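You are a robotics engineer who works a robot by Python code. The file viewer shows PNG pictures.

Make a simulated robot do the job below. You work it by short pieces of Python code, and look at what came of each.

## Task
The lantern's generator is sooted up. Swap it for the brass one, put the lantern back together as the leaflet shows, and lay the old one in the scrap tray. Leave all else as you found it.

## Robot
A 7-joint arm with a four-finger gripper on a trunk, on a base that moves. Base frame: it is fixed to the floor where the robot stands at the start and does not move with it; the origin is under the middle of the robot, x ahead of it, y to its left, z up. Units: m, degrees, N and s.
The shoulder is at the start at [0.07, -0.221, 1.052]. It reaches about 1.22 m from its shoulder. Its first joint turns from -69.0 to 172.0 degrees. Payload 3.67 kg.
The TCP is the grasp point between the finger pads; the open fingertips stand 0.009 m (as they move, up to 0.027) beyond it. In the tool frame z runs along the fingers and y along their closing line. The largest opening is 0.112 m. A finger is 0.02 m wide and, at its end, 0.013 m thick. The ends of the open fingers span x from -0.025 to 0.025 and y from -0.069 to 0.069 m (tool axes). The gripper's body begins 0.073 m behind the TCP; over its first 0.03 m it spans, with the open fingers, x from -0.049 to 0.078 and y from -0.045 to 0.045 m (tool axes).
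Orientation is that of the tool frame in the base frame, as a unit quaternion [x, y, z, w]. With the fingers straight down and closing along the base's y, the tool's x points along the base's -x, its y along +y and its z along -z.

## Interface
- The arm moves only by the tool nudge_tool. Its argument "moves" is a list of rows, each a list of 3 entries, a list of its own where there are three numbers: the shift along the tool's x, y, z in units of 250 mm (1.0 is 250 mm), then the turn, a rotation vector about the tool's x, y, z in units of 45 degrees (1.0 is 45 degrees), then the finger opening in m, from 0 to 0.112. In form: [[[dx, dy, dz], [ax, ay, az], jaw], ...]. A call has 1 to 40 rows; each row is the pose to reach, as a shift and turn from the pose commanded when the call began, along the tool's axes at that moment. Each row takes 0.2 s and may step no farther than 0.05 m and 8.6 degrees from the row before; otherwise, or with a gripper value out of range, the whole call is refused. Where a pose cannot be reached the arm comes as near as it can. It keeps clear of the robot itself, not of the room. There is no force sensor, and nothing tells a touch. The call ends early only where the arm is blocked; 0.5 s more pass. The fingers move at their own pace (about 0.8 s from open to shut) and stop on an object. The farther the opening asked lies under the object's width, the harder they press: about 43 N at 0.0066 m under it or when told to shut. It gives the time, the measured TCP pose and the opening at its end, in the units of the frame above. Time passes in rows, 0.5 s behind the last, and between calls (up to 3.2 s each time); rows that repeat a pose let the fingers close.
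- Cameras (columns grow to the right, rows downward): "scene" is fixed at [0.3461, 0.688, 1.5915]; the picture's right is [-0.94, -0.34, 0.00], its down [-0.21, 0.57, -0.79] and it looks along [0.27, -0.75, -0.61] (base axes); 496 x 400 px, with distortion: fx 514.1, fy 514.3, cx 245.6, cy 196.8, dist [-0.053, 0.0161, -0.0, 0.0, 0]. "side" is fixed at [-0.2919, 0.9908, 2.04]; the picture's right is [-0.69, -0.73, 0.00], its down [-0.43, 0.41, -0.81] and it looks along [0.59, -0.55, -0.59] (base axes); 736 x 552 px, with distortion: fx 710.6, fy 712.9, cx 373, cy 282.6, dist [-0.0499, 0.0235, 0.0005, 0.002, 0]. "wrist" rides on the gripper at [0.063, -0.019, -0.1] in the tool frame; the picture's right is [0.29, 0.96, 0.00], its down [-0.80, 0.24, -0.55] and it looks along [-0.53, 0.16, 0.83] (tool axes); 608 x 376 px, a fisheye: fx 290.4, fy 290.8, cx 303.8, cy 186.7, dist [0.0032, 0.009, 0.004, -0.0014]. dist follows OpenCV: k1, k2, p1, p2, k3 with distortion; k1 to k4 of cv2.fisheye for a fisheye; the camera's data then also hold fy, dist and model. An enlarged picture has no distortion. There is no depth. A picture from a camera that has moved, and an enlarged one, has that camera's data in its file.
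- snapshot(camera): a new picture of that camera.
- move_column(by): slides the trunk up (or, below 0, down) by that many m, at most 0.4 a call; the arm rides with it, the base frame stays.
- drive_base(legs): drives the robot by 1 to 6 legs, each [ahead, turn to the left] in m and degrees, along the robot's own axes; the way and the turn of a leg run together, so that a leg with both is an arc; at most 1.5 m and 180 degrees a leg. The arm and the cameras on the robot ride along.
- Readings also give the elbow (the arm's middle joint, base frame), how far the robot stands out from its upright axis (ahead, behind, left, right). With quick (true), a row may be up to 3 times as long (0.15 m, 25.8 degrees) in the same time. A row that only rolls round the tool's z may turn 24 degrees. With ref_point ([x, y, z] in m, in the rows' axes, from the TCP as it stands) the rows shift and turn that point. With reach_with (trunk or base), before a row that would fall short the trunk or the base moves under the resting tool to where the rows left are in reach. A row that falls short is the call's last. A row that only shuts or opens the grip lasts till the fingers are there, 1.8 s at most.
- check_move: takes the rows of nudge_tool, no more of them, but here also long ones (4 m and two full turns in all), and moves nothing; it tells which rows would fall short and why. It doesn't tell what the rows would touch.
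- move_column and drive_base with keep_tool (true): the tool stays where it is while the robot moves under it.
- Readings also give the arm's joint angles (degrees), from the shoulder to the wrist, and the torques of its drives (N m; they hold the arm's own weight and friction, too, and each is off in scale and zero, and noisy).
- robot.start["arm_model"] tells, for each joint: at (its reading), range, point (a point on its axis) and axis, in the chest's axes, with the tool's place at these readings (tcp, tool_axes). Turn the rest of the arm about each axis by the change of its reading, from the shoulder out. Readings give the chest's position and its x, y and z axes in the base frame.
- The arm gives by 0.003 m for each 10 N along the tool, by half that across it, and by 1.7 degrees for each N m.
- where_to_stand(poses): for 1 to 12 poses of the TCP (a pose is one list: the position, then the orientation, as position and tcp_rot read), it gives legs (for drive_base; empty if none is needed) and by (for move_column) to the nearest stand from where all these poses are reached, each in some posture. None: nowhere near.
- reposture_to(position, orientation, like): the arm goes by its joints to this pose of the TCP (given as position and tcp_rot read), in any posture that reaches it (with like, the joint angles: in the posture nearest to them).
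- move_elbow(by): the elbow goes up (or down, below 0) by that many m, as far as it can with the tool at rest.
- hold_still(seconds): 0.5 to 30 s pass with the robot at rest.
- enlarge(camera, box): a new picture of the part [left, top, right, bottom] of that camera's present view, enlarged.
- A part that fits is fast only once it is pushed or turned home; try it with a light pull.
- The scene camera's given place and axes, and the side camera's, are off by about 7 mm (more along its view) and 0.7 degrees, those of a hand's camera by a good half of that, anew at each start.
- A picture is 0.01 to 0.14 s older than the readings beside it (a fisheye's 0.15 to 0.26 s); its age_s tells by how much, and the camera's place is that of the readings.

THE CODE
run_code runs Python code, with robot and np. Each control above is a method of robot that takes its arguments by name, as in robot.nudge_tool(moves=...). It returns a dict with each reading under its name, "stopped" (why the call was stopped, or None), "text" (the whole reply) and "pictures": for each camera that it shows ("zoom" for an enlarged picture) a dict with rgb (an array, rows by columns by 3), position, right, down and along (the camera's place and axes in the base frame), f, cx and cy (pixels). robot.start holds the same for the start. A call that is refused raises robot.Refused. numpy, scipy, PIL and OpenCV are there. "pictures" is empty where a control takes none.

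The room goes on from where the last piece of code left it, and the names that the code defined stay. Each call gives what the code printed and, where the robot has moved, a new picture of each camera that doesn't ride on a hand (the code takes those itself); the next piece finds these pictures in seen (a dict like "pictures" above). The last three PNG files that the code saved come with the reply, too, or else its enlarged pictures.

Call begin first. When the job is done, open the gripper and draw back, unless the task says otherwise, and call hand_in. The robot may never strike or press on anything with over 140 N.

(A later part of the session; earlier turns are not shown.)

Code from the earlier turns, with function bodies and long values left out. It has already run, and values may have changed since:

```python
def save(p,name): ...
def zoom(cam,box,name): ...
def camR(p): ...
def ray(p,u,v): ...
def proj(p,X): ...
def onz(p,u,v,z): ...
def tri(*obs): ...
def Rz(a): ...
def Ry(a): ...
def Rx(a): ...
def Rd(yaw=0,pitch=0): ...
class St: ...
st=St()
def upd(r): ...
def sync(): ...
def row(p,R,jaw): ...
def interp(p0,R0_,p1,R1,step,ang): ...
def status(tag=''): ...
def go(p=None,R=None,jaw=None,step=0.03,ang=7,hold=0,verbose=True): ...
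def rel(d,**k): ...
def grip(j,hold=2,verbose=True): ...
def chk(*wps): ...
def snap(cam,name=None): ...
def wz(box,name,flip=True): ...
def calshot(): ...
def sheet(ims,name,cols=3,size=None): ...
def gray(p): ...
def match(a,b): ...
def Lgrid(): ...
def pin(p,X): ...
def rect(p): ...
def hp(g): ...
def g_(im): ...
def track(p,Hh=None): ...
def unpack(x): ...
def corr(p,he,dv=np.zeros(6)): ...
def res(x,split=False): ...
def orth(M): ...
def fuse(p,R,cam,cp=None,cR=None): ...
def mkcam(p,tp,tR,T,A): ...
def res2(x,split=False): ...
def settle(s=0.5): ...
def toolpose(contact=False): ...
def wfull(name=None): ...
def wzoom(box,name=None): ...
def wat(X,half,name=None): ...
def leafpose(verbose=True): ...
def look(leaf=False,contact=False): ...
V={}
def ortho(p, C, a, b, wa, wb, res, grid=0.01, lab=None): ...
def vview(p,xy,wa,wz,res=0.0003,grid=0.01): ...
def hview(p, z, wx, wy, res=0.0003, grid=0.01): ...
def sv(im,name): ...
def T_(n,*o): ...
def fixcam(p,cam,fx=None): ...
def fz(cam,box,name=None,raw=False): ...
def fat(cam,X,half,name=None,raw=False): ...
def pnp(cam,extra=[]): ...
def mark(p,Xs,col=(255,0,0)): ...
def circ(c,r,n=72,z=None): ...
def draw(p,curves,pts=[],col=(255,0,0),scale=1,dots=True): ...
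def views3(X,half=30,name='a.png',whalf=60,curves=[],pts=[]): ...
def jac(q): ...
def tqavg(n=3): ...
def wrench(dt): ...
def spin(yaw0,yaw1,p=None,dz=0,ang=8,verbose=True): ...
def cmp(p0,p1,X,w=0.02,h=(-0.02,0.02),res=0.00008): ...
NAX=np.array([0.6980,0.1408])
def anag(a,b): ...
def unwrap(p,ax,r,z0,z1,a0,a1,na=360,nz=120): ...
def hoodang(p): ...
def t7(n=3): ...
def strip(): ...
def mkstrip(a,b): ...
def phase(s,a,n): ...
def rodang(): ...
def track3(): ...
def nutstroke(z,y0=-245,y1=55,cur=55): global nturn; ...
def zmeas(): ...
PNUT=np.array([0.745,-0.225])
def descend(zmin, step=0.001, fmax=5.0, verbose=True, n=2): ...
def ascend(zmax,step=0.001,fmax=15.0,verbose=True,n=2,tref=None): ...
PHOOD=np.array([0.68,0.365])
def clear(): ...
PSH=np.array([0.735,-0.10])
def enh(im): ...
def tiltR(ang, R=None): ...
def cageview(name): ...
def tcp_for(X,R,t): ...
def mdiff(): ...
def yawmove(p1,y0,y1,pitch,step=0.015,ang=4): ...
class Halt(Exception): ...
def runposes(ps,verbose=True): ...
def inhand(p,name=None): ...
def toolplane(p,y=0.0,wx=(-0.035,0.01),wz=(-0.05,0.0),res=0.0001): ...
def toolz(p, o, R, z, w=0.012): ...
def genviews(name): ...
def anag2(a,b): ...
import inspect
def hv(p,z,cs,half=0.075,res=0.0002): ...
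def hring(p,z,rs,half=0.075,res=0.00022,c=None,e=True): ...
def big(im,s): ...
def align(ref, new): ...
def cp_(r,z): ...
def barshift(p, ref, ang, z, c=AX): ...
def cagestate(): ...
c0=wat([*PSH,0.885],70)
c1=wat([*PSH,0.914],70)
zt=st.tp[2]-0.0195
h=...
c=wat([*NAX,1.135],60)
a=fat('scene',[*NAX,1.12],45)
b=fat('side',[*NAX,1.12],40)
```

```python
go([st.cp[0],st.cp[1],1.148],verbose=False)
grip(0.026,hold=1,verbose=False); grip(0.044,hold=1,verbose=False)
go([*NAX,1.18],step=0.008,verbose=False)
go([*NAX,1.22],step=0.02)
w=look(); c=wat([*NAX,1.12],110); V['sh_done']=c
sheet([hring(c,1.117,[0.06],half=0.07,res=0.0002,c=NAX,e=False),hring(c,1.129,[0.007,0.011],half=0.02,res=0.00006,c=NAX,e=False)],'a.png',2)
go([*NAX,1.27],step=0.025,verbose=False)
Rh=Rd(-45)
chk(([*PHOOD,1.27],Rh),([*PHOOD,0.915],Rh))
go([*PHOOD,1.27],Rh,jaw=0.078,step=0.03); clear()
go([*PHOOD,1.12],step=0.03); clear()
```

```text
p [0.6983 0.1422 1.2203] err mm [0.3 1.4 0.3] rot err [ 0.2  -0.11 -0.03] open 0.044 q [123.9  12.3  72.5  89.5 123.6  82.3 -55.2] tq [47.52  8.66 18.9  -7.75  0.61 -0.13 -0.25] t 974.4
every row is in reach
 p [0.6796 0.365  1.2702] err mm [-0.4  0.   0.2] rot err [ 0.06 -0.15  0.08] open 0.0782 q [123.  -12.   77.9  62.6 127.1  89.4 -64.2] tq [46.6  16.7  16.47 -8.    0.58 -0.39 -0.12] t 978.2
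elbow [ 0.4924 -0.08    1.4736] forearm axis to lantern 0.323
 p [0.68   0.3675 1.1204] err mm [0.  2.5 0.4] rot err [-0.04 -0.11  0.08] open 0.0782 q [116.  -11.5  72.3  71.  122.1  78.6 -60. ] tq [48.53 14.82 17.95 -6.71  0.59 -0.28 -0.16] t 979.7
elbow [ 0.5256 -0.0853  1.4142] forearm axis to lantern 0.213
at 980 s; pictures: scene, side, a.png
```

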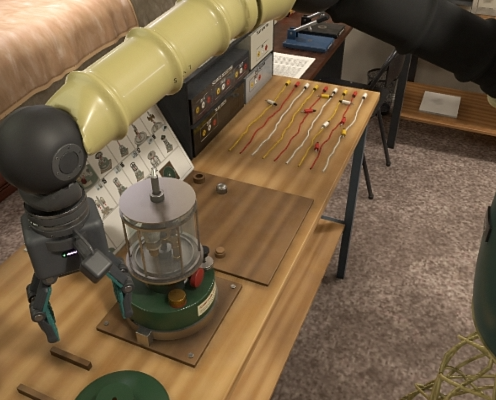

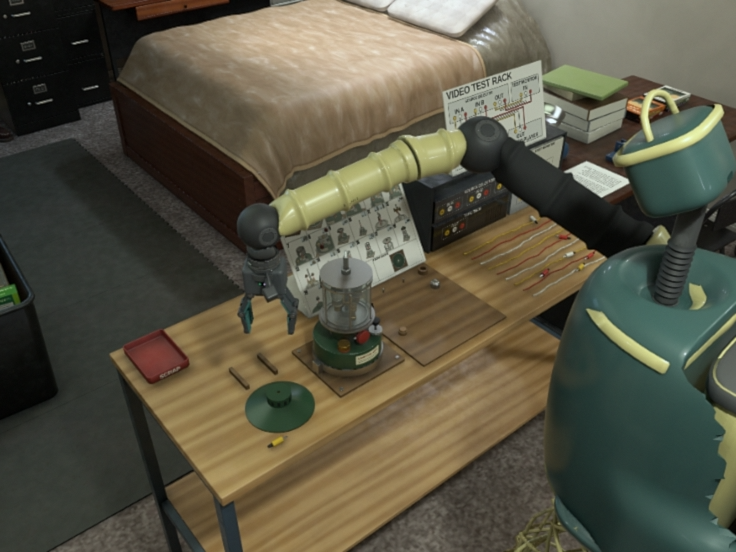

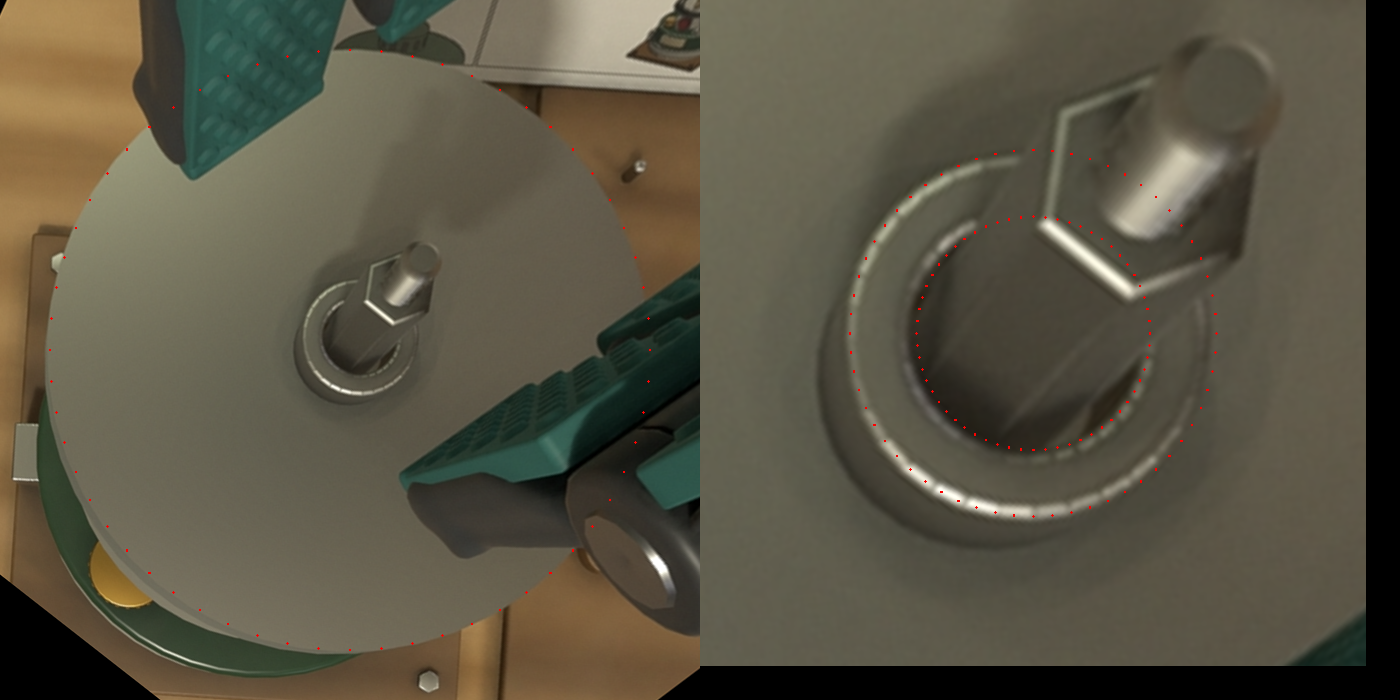

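```python
for z in (1.07,1.02,0.98):
    go([*PHOOD,z],step=0.025,verbose=False); d=clear()
    if d<0.10: break
w=look(); c=wat([*PHOOD,0.895],110); print(st.tp)
sheet([hring(c,0.9075,[0.0035,0.028],half=0.04,res=0.00012,c=PHOOD,e=True),hring(c,0.861,[0.08],half=0.1,res=0.0003,c=PHOOD,e=False)],'a.png',2)
sheet([V['hood_on']['rgb'],V['hood_grip']['rgb'],V['hood_hold']['rgb']],'b.png',3)
```

```text
elbow [ 0.5371 -0.0821  1.3912] forearm axis to lantern 0.174
elbow [ 0.5449 -0.0773  1.3675] forearm axis to lantern 0.141
elbow [ 0.55   -0.0765  1.3466] forearm axis to lantern 0.115
[0.6801 0.3643 0.9796]
at 983 s; pictures: scene, side, a.png, b.png
```

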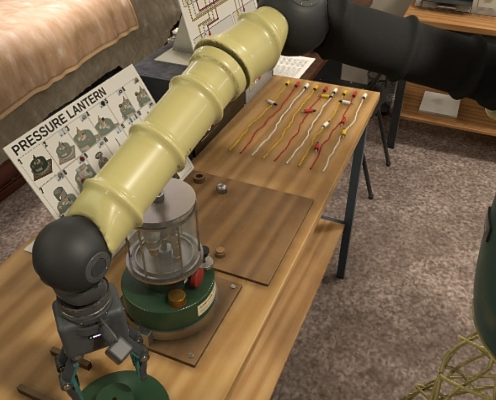

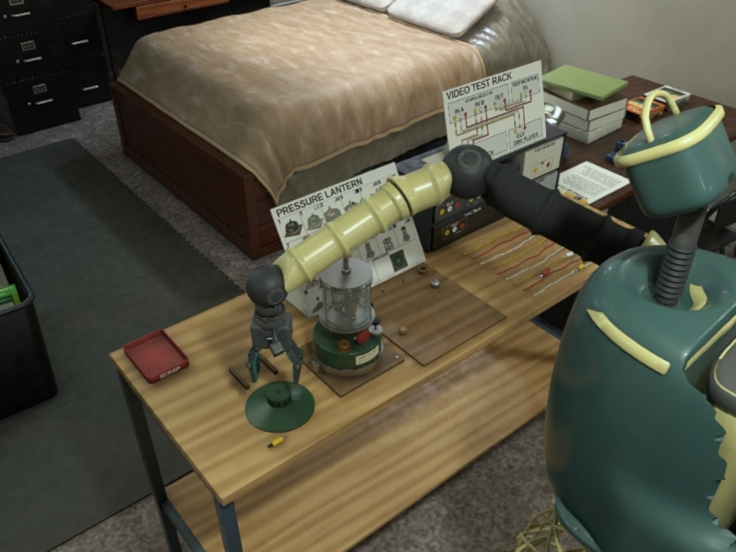

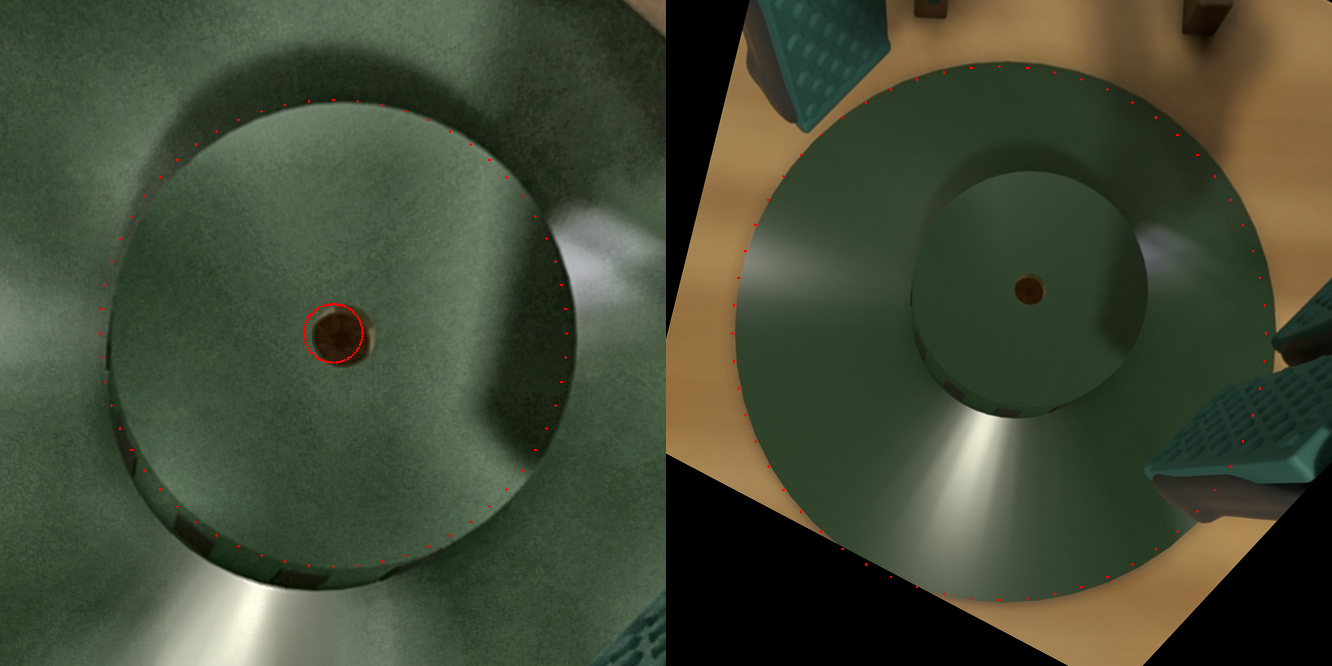

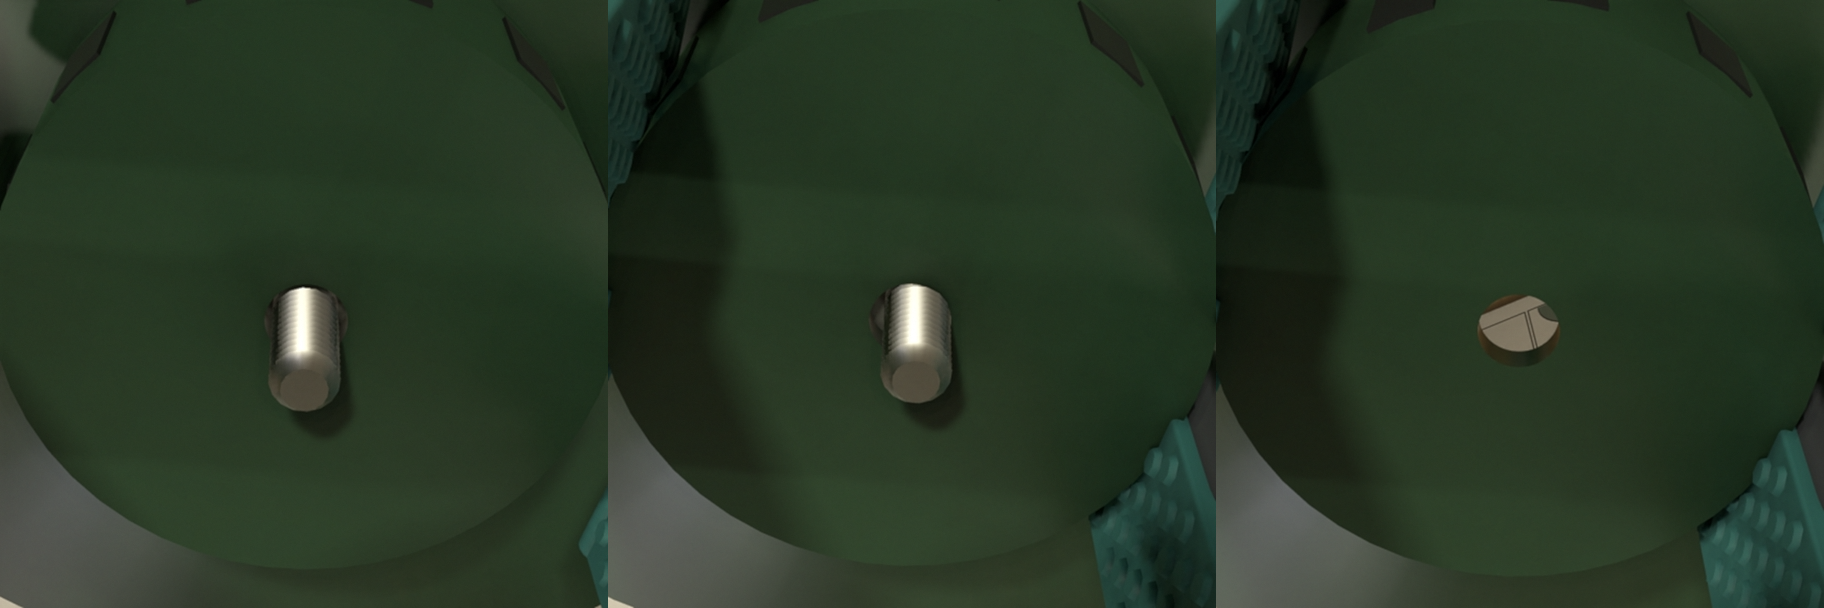

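```python
PH=np.array([0.6792,0.3645])
r=robot.move_elbow(by=0.1); upd(r); print(r['text'][:400]); status(); clear()
```

```text
clock: 984.7
position: [0.6792, 0.3642, 0.9802]
tcp_rot: [0.382, 0.924, 0.0, 0.001]
opening: 0.0782
joint angles: [122.2, -21.4, 47.4, 73.5, 143.9, 56.8, -69.8]
joint torques: [45.3, 20.16, 12.57, -10.69, 0.43, -0.15, -0.22]
elbow: [0.4854, -0.0064, 1.4386]
trunk travel left (down, up): [-0.655, 0.185]
robot x, y, heading: [-0.0027, 0.0029, 0.1]
stands out: [0.741, 0.28, 0.431, 0.308]
chest positi
 p [0.6792 0.3642 0.9802] err mm [-0.8 -0.8  0.2] rot err [-0.04 -0.11  0.08] open 0.0782 q [122.2 -21.4  47.4  73.5 143.9  56.8 -69.8] tq [ 45.3   20.16  12.57 -10.69   0.43  -0.15  -0.22] t 984.7
elbow [ 0.4854 -0.0064  1.4386] forearm axis to lantern 0.162
at 985 s; pictures: scene, side
```

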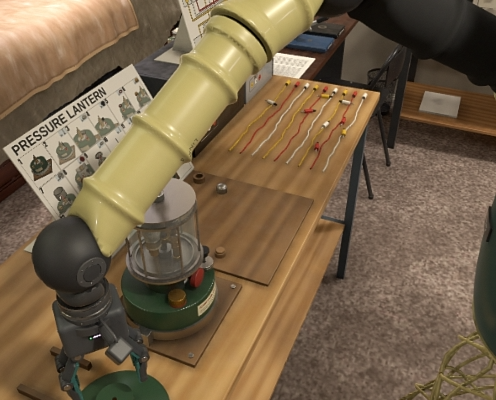

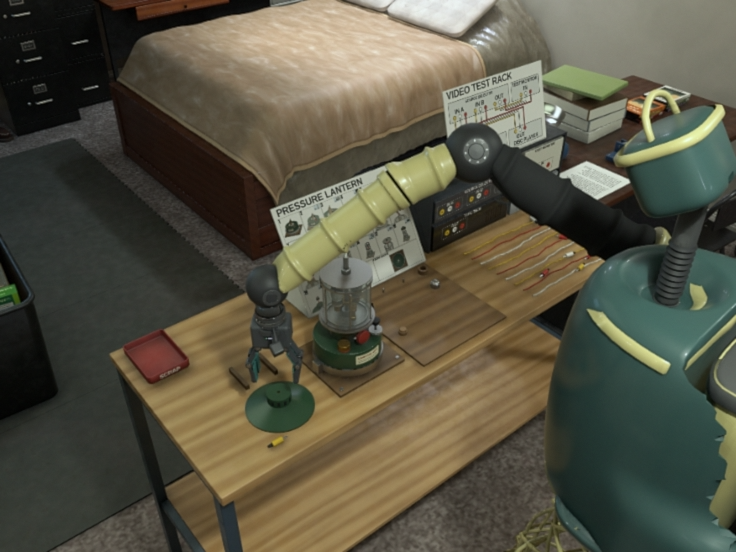

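```python
print(PHOOD); PH=np.array(PHOOD[:2])+[-0.0001,-0.0011]
go([*PH,0.945],step=0.012,verbose=False); clear()
go([*PH,0.925],step=0.007,verbose=False); clear()
go([*PH,0.9155],step=0.004); clear()
w=look(); c0=wat([*PH,0.9075],90); print(st.tp)
grip(0.064,hold=1,verbose=False); grip(0.045,hold=2)
go([*PH,0.945],step=0.006); clear()
w=look(); c1=wat([*PH,0.937],90); print(st.tp)
zt=st.tp[2]-0.008
sheet([hring(c0,0.9075,[0.0035,0.028],half=0.035,res=0.0001,c=PH),hring(c1,zt,[0.0035,0.028],half=0.035,res=0.0001,c=st.tp[:2])],'a.png',2)
b=fat('side',[*PH,0.92],55,'b.png')
```

```text
[0.68  0.365]
elbow [ 0.5063 -0.0135  1.4048] forearm axis to lantern 0.135
elbow [ 0.5193 -0.0272  1.3782] forearm axis to lantern 0.116
 p [0.6815 0.3636 0.916 ] err mm [ 1.6 -0.3  0.5] rot err [-0.04 -0.11  0.08] open 0.0782 q [110.7 -17.4  54.7  73.  125.7  59.9 -61. ] tq [49.99 13.22 15.83 -7.89  0.68 -0.27 -0.24] t 987.7
elbow [ 0.5338 -0.0394  1.361 ] forearm axis to lantern 0.103
[0.6804 0.3638 0.9157]
 p [0.682  0.3637 0.9162] err mm [ 2.1 -0.2  0.7] rot err [-0.04 -0.11  0.08] open 0.0511 q [110.7 -17.4  54.7  72.8 125.7  60.  -61.2] tq [49.06 12.88 16.24 -6.66  0.51 -0.52  0.04] t 990.2
 p [0.6811 0.3637 0.9449] err mm [ 1.2 -0.2 -0.1] rot err [-0.   -0.    0.08] open 0.0511 q [112.4 -16.5  56.4  73.2 126.3  61.9 -61.3] tq [48.92 14.26 16.58 -8.05  0.68 -0.23 -0.13] t 991.5
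elbow [ 0.5299 -0.0409  1.3744] forearm axis to lantern 0.118
[0.6809 0.3635 0.9446]
at 992 s; pictures: scene, side, a.png, b.png
```

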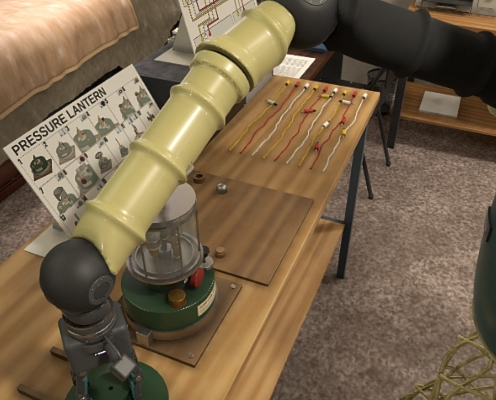

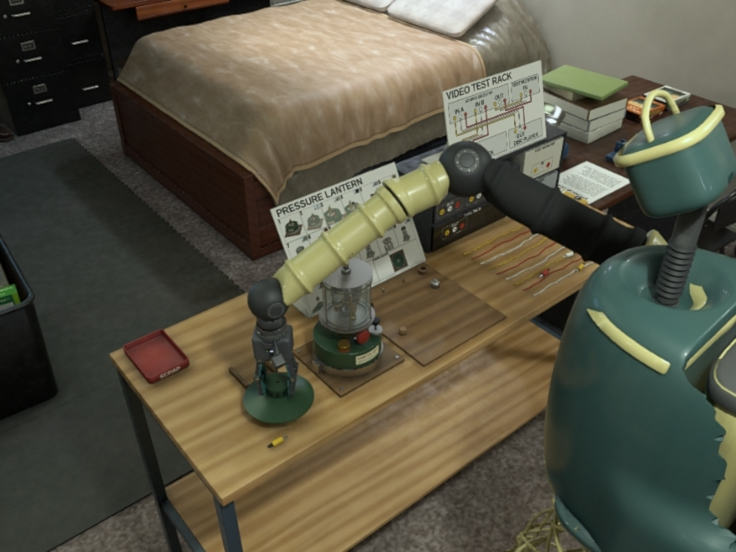

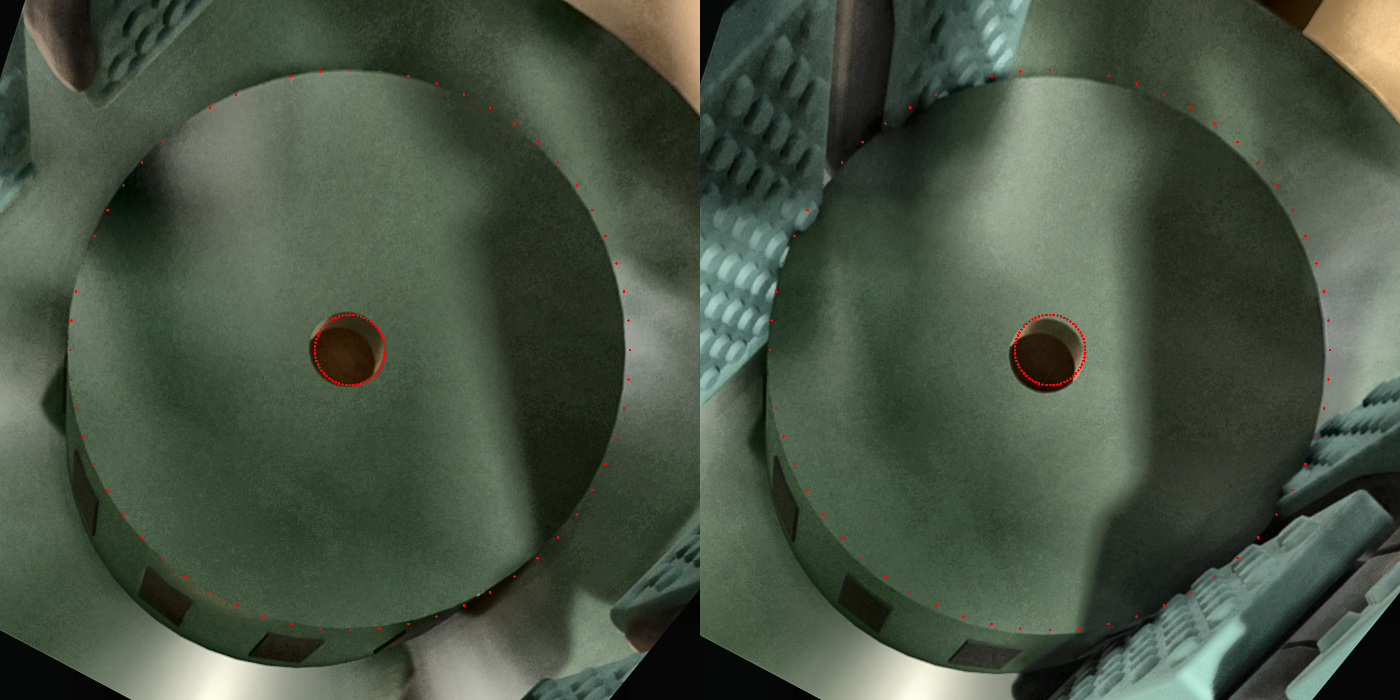

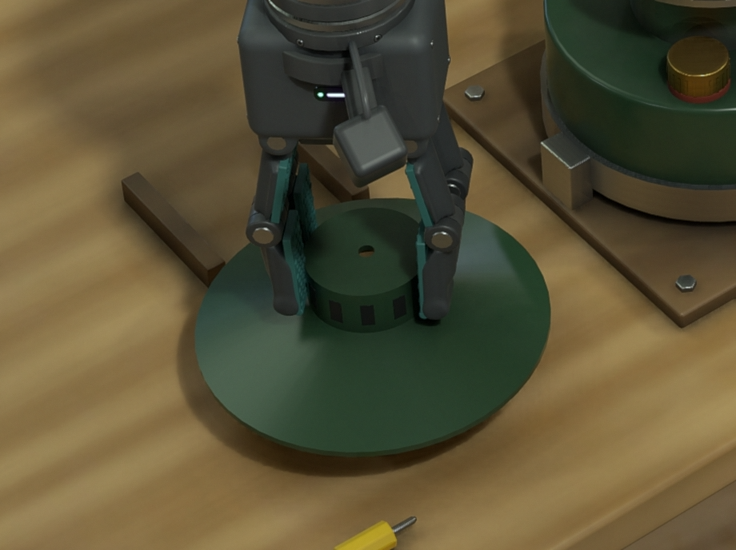

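```python
go([*PH,1.05],step=0.02,verbose=False); clear()
go([*PH,1.27],step=0.03,verbose=False)
HT=np.array(NAX)+[0.0004,-0.0005]
go([*HT,1.27],step=0.02,verbose=False)
go([*HT,1.205],step=0.01)
descend(1.187,step=0.003,fmax=4)
w=look(); print(st.tp,st.open); c=wat([*NAX,1.178],30)
zt=st.tp[2]-0.008
sheet([c['rgb'],hring(c,zt,[0.0035],half=0.012,res=0.00004,c=st.tp[:2]),hring(c,1.1757,[0.003],half=0.012,res=0.00004,c=st.tp[:2])],'a.png',3)
a=fat('scene',[*NAX,1.15],55); b=fat('side',[*NAX,1.15],45)
sheet([big(a['rgb'],550/394),b['rgb']],'b.png',2)
```

```text
elbow [ 0.5195 -0.062   1.4244] forearm axis to lantern 0.179
 p [0.7003 0.1398 1.2046] err mm [ 1.9 -0.5 -0.4] rot err [ 0.11 -0.04  0.08] open 0.0511 q [128.7  10.1  64.5  90.2 129.2  76.1 -68.7] tq [48.24  9.9  17.76 -8.67  0.5  -0.28 -0.17] t 1000.5
no contact 1202.0:z1203.8 F0.3 | 1199.0:z1198.8 F0.8 | 1196.0:z1195.8 F0.9 | 1193.0:z1192.8 F0.4 | 1190.0:z1189.5 F0.5 | 1187.0:z1187.2 F0.2 [0.6979 0.1414 1.187 ]
[0.698  0.1412 1.187 ] 0.0511
at 1009 s; pictures: scene, side, a.png, b.png
```

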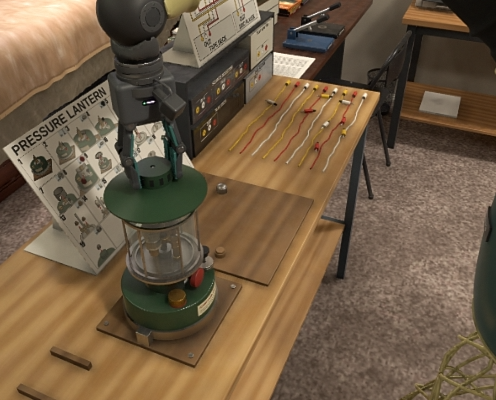

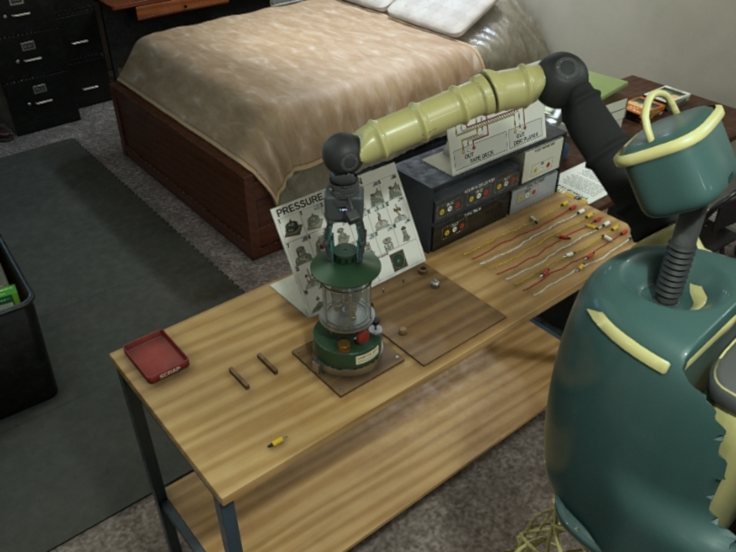

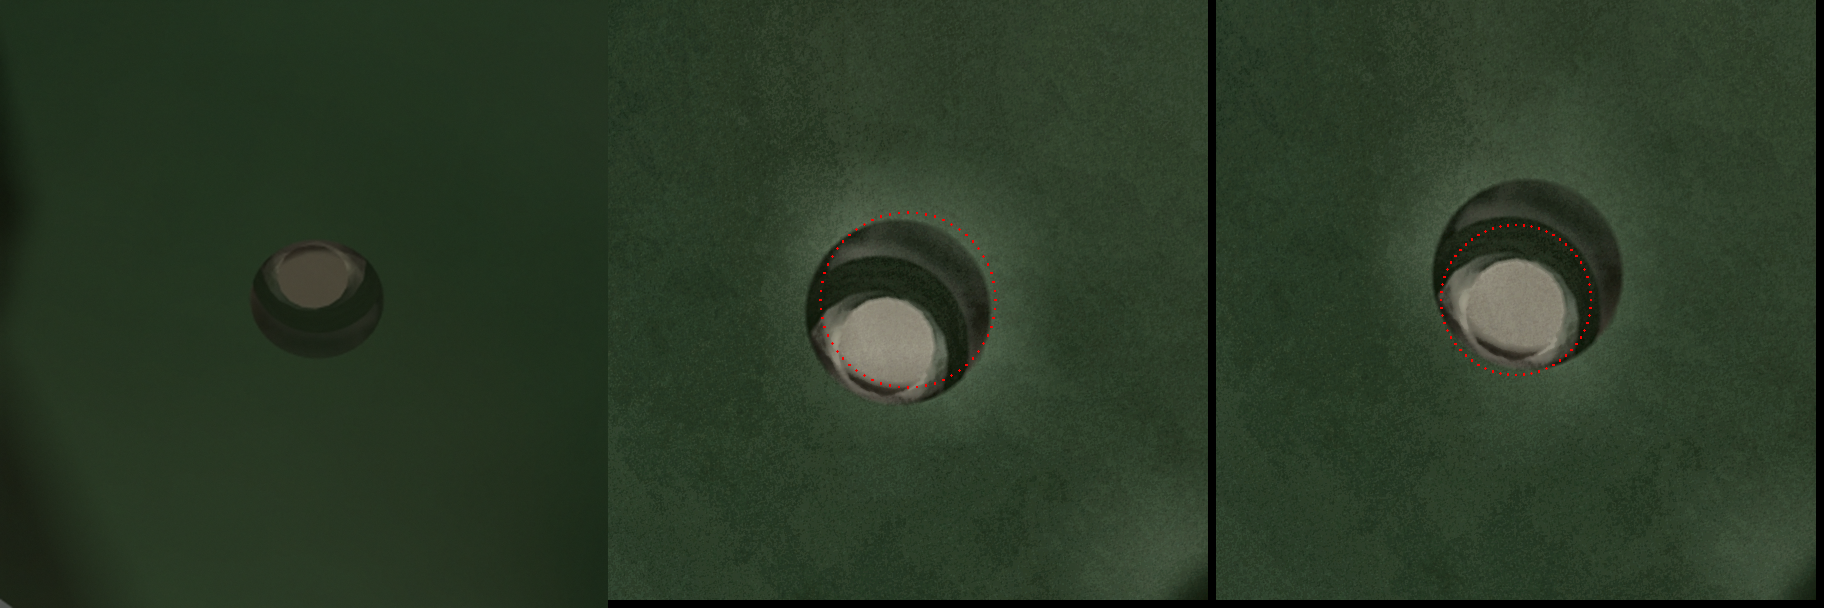

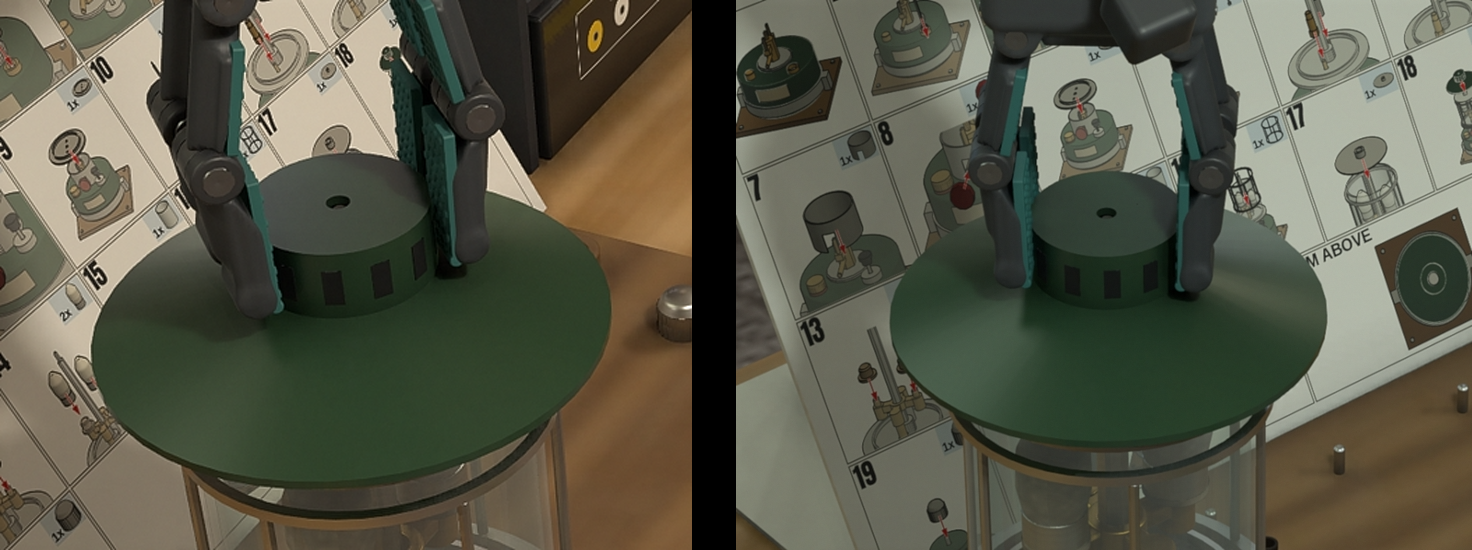

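```python
go(st.cp+[0.0002,-0.0003,0],verbose=False)
h=descend(1.169,step=0.001,fmax=4)
c=wat([*NAX,1.165],45)
a=fat('scene',[*NAX,1.15],55); b=fat('side',[*NAX,1.15],45)
sheet([big(a['rgb'],550/394),b['rgb']],'b.png',2); sheet([c['rgb'],V['hood_grip']['rgb']],'a.png',2)
```

```text
contact 1186.0:z1186.2 F0.9 | 1185.0:z1184.7 F0.1 | 1184.0:z1184.0 F0.5 | 1183.0:z1183.4 F0.7 | 1182.0:z1182.2 F0.0 | 1181.0:z1181.1 F-0.0 | 1180.0:z1180.5 F-0.0 | 1179.0:z1179.5 F0.3 | 1178.0:z1177.5 F0.6 | 1177.0:z1176.6 F0.3 | 1176.0:z1176.0 F0.4 | 1175.0:z1175.0 F0.6 | 1174.0:z1174.2 F0.9 | 1173.0:z1173.0 F0.1 | 1172.0:z1171.5 F2.0 | 1171.0:z1171.5 F4.6 [0.6995 0.1401 1.1719]
at 1026 s; pictures: scene, side, b.png, a.png
```

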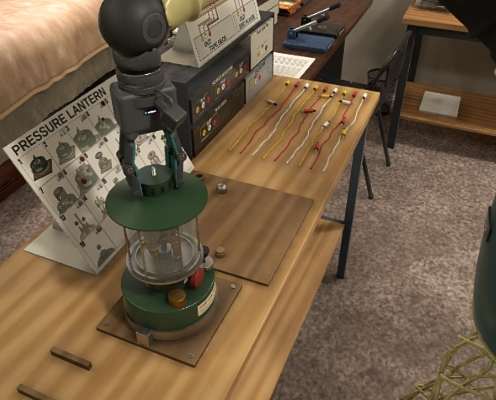

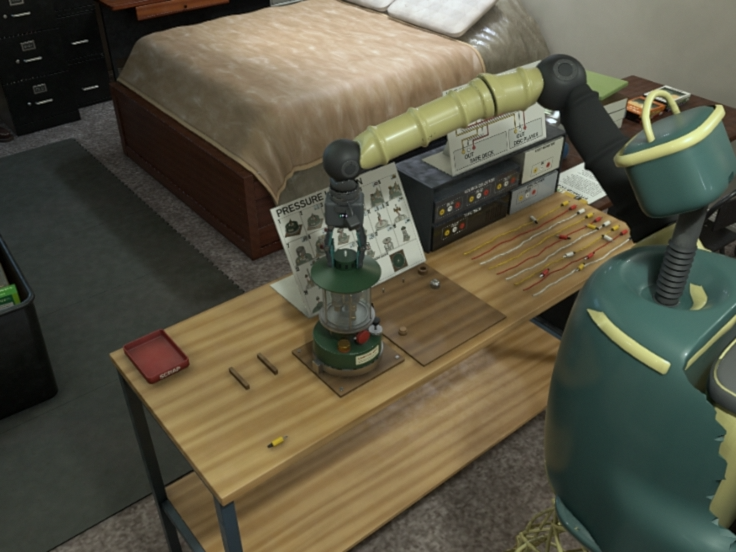

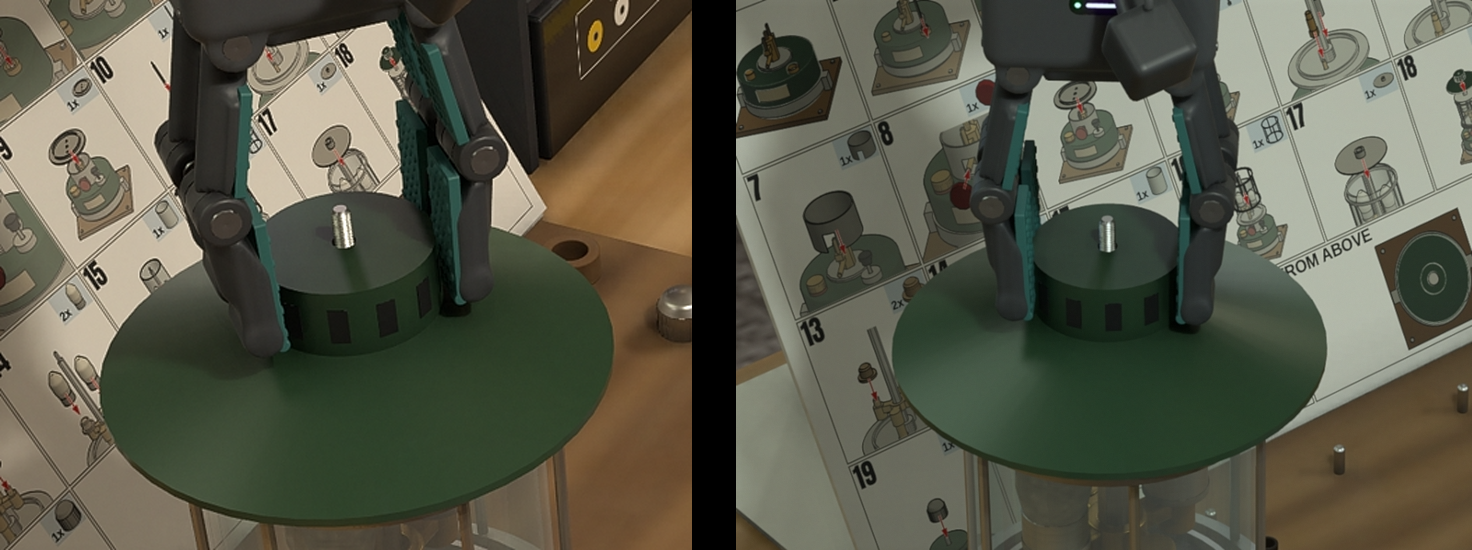

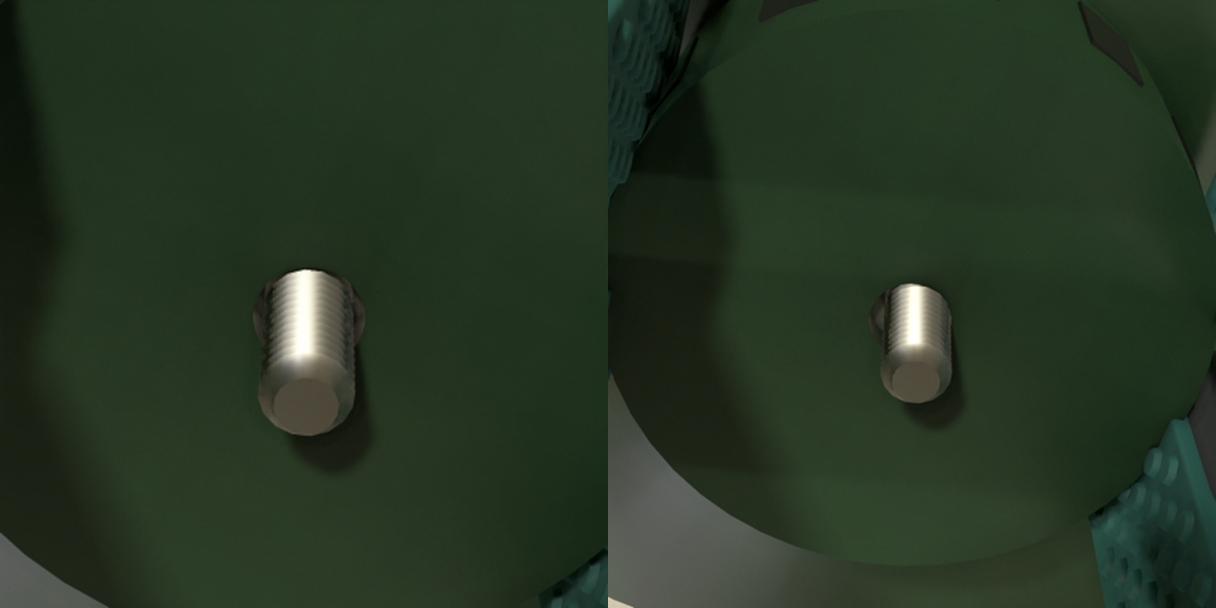

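```python
go([st.cp[0],st.cp[1],1.172],verbose=False)
grip(0.060,hold=1,verbose=False); grip(0.078,hold=1,verbose=False)
go([*NAX,1.20],step=0.008,verbose=False)
go([*NAX,1.235],step=0.02)
w=look(); c=wat([*NAX,1.16],110); V['hood_done']=c
a=fat('scene',[*NAX,1.15],55); b=fat('side',[*NAX,1.15],45); V['hood_done_s']=(a,b)
cs=[circ([*NAX,1.164],0.028,60),circ([*NAX,1.1155],0.081,120)]
sheet([draw(a,cs,scale=550/394),draw(b,cs)],'b.png',2)
sheet([hring(c,1.164,[0.0035,0.028],half=0.035,res=0.0001,c=NAX),hring(c,1.1757,[0.003],half=0.014,res=0.00004,c=NAX)],'c.png',2)
go([*NAX,1.26],step=0.025,verbose=False)
Rn=Rd(-45)
chk(([*PNUT,1.26],Rn),([*PNUT,0.897],Rn))
go([*PNUT,1.26],Rn,jaw=0.046,step=0.03,verbose=False)
go([*PNUT,0.96],step=0.03); clear()
w=look(); c=wat([*PNUT,0.88],50)
sheet([hring(c,0.868,[0.013],half=0.025,res=0.00008,c=PNUT,e=False),hring(c,0.883,[0.013],half=0.025,res=0.00008,c=PNUT,e=False),V['nutpark']['rgb']],'a.png',3)
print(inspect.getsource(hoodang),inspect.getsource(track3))
```

```text
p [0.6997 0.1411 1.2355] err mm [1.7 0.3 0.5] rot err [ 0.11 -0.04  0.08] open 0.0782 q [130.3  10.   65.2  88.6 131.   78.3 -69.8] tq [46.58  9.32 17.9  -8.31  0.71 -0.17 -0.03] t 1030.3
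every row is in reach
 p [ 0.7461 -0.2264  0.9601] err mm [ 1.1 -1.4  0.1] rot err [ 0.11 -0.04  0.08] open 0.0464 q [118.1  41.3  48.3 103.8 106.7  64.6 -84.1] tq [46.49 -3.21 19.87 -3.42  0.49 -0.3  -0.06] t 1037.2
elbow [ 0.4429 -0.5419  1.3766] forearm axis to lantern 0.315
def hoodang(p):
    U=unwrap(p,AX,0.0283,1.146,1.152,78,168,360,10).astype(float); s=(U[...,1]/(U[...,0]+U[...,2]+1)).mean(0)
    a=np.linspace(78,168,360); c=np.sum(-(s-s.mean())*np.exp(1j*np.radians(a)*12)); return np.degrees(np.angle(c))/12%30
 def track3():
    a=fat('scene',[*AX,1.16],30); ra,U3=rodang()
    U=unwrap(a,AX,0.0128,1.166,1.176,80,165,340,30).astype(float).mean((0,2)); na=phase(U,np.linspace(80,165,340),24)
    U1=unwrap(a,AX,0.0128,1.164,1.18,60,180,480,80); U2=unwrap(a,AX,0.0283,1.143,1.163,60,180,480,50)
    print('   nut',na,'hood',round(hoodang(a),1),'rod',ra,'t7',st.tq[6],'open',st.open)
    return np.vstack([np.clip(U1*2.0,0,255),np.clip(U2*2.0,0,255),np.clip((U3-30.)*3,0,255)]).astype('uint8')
at 1038 s; pictures: scene, side, b.png, c.png, a.png
```

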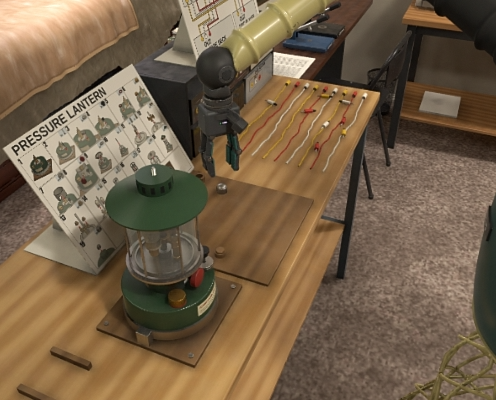

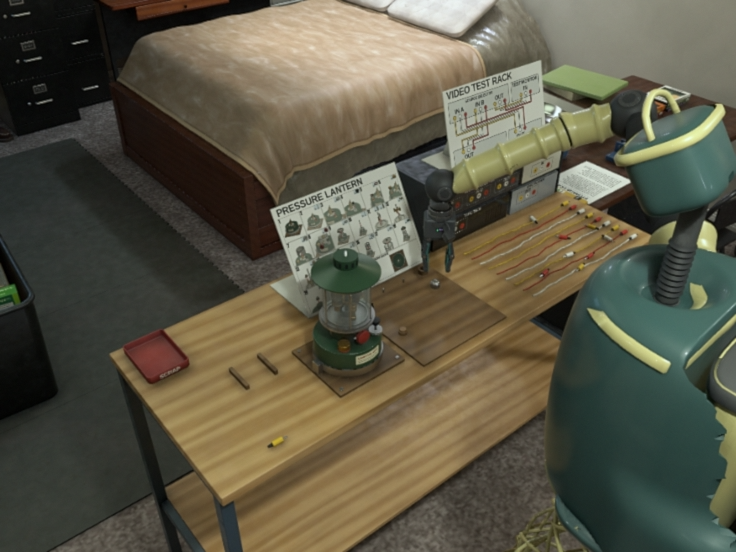

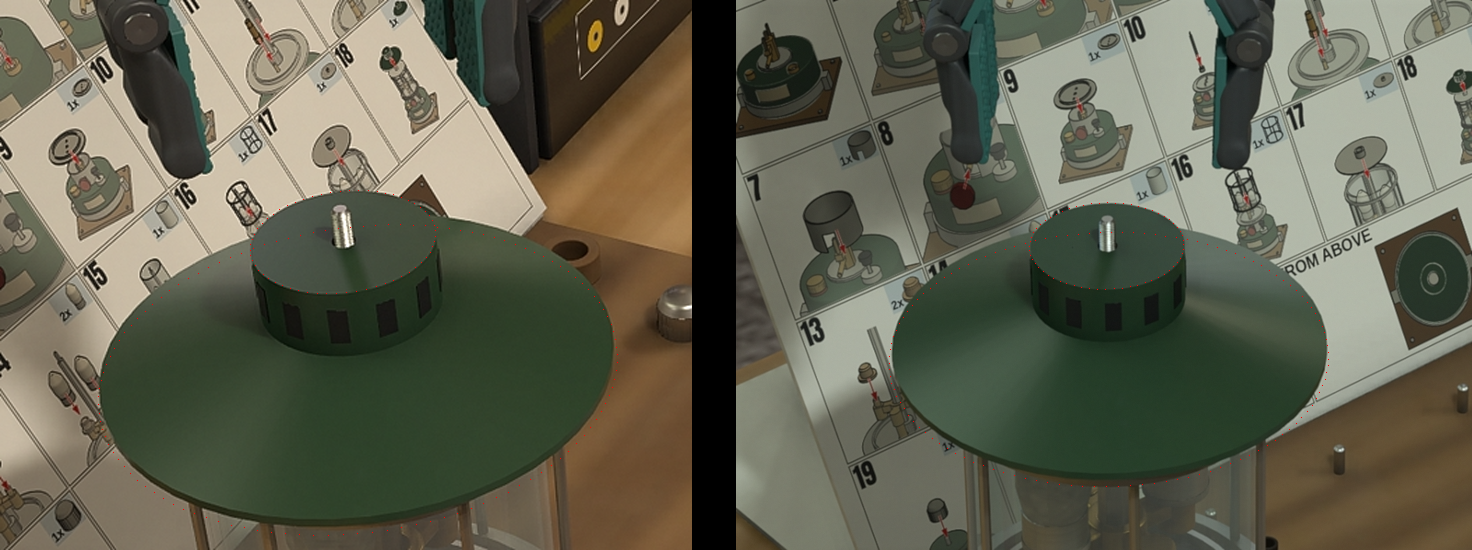

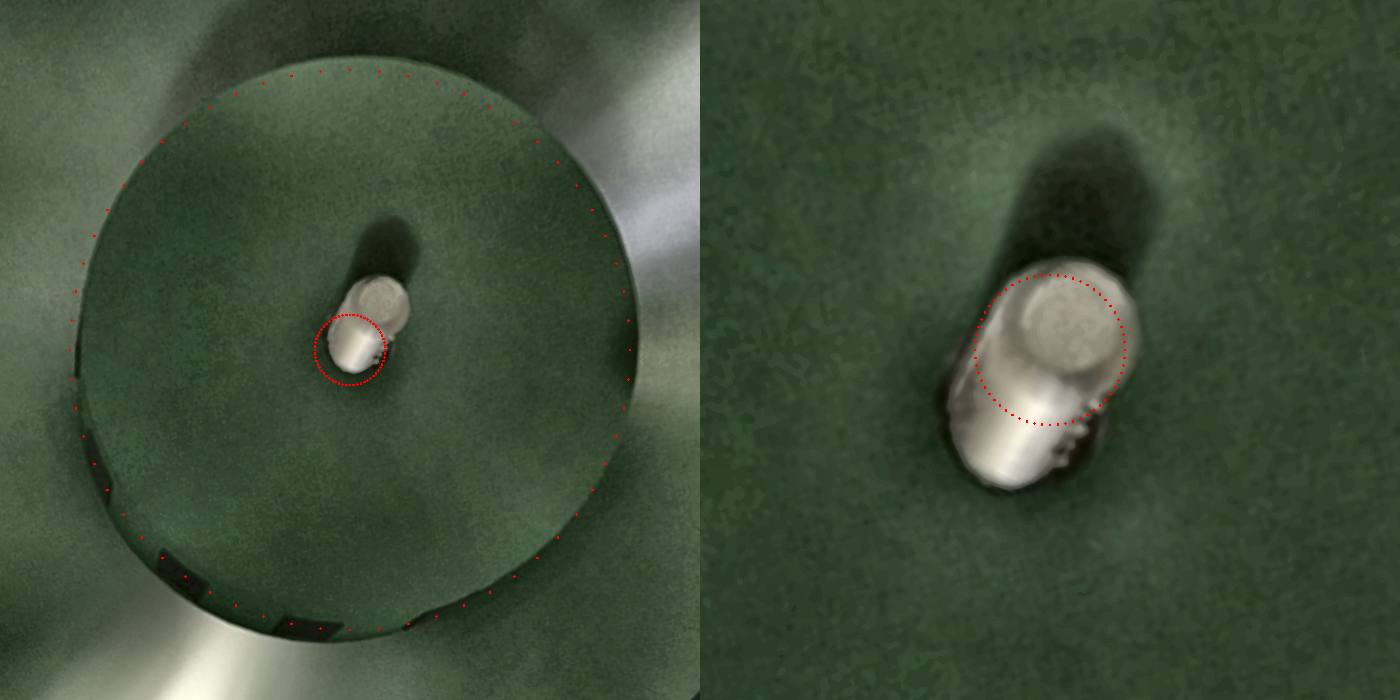

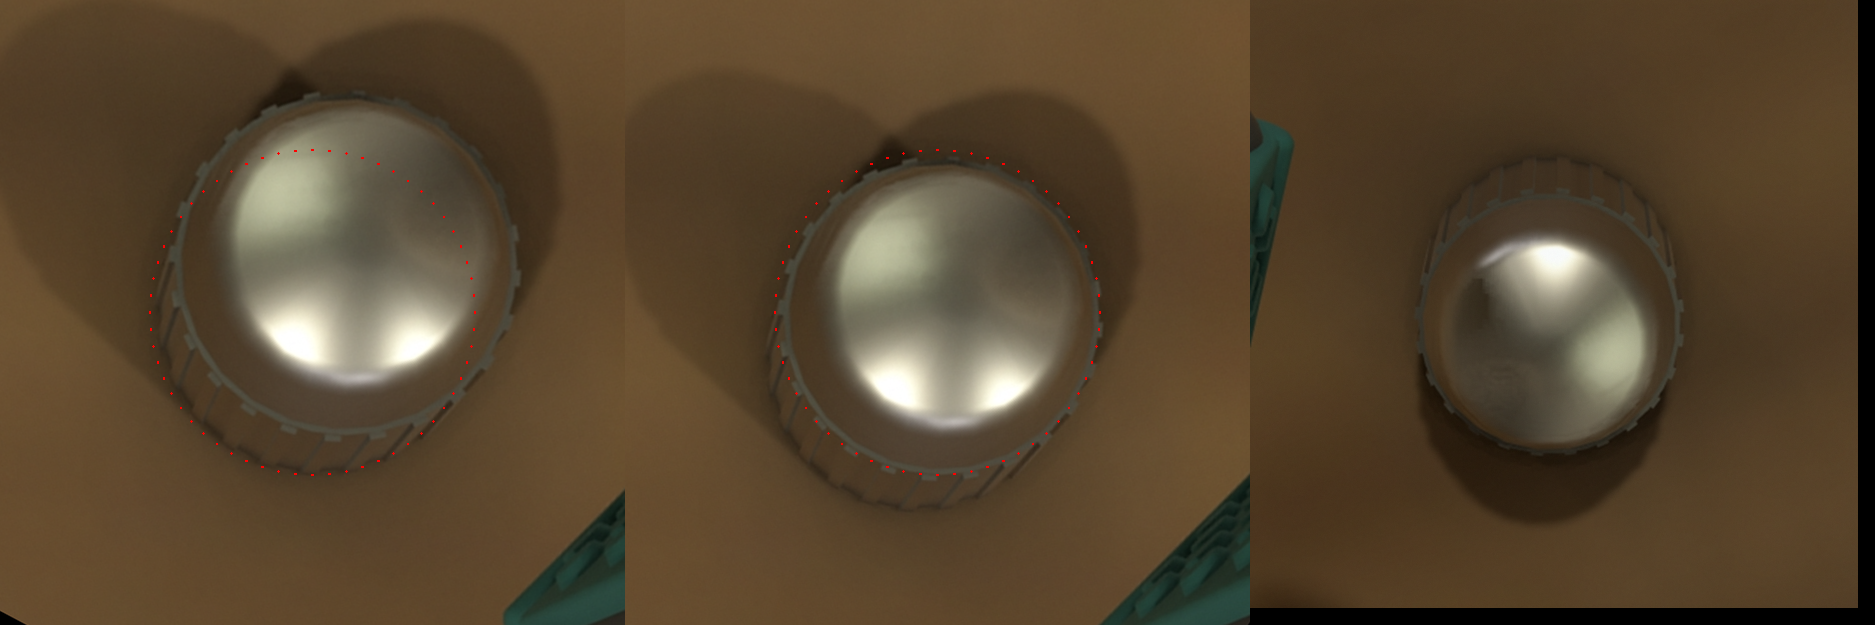

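```python
print(PNUT); PN=np.array(PNUT[:2])+[-0.0004,-0.0002]
go([*PN,0.915],step=0.012,verbose=False)
go([*PN,0.8972],step=0.004)
look(); print(st.tp); zg=st.tp[2]
grip(0.032,hold=1,verbose=False); grip(0.0,hold=2)
c0=wat([*PN,0.88],55)
go([*PN,0.93],step=0.006)
w=look(); c1=wat([*PN,0.913],55); V['nut_hold']=c1; print(st.tp)
NB=zg-0.868; print('nut bottom below TCP',NB)
zt=st.tp[2]-NB+0.015
sheet([c0['rgb'],c1['rgb'],hring(c1,zt,[0.0127],half=0.02,res=0.000066,c=st.tp[:2],e=False)],'a.png',3)
a=fat('scene',[*PN,0.91],30); b=fat('side',[*PN,0.91],28)
sheet([big(a['rgb'],550/394),b['rgb']],'b.png',2)
```

```text
[ 0.745 -0.225]
 p [ 0.745  -0.2251  0.8979] err mm [0.4 0.1 0.7] rot err [ 0.17 -0.19  0.08] open 0.0464 q [113.7  40.2  46.7 103.1 103.3  60.1 -82.6] tq [46.92 -3.22 19.07 -2.57  0.53 -0.34 -0.24] t 1040.1
[ 0.7445 -0.2254  0.8973]
 p [ 0.7452 -0.2251  0.898 ] err mm [0.6 0.1 0.8] rot err [ 0.21 -0.09  0.08] open 0.0216 q [113.7  40.2  46.7 103.1 103.4  60.1 -82.7] tq [47.39 -3.4  19.42 -2.26  0.58 -0.25 -0.15] t 1042.4
 p [ 0.7441 -0.2249  0.9305] err mm [-0.5  0.3  0.5] rot err [ 0.21 -0.09  0.08] open 0.0216 q [116.   40.8  47.6 103.6 105.1  62.4 -83.4] tq [46.58 -3.47 20.32 -3.29  0.62 -0.16 -0.26] t 1044.0
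[ 0.7444 -0.2254  0.9301]
nut bottom below TCP 0.029349986641629244
at 1045 s; pictures: scene, side, a.png, b.png
```

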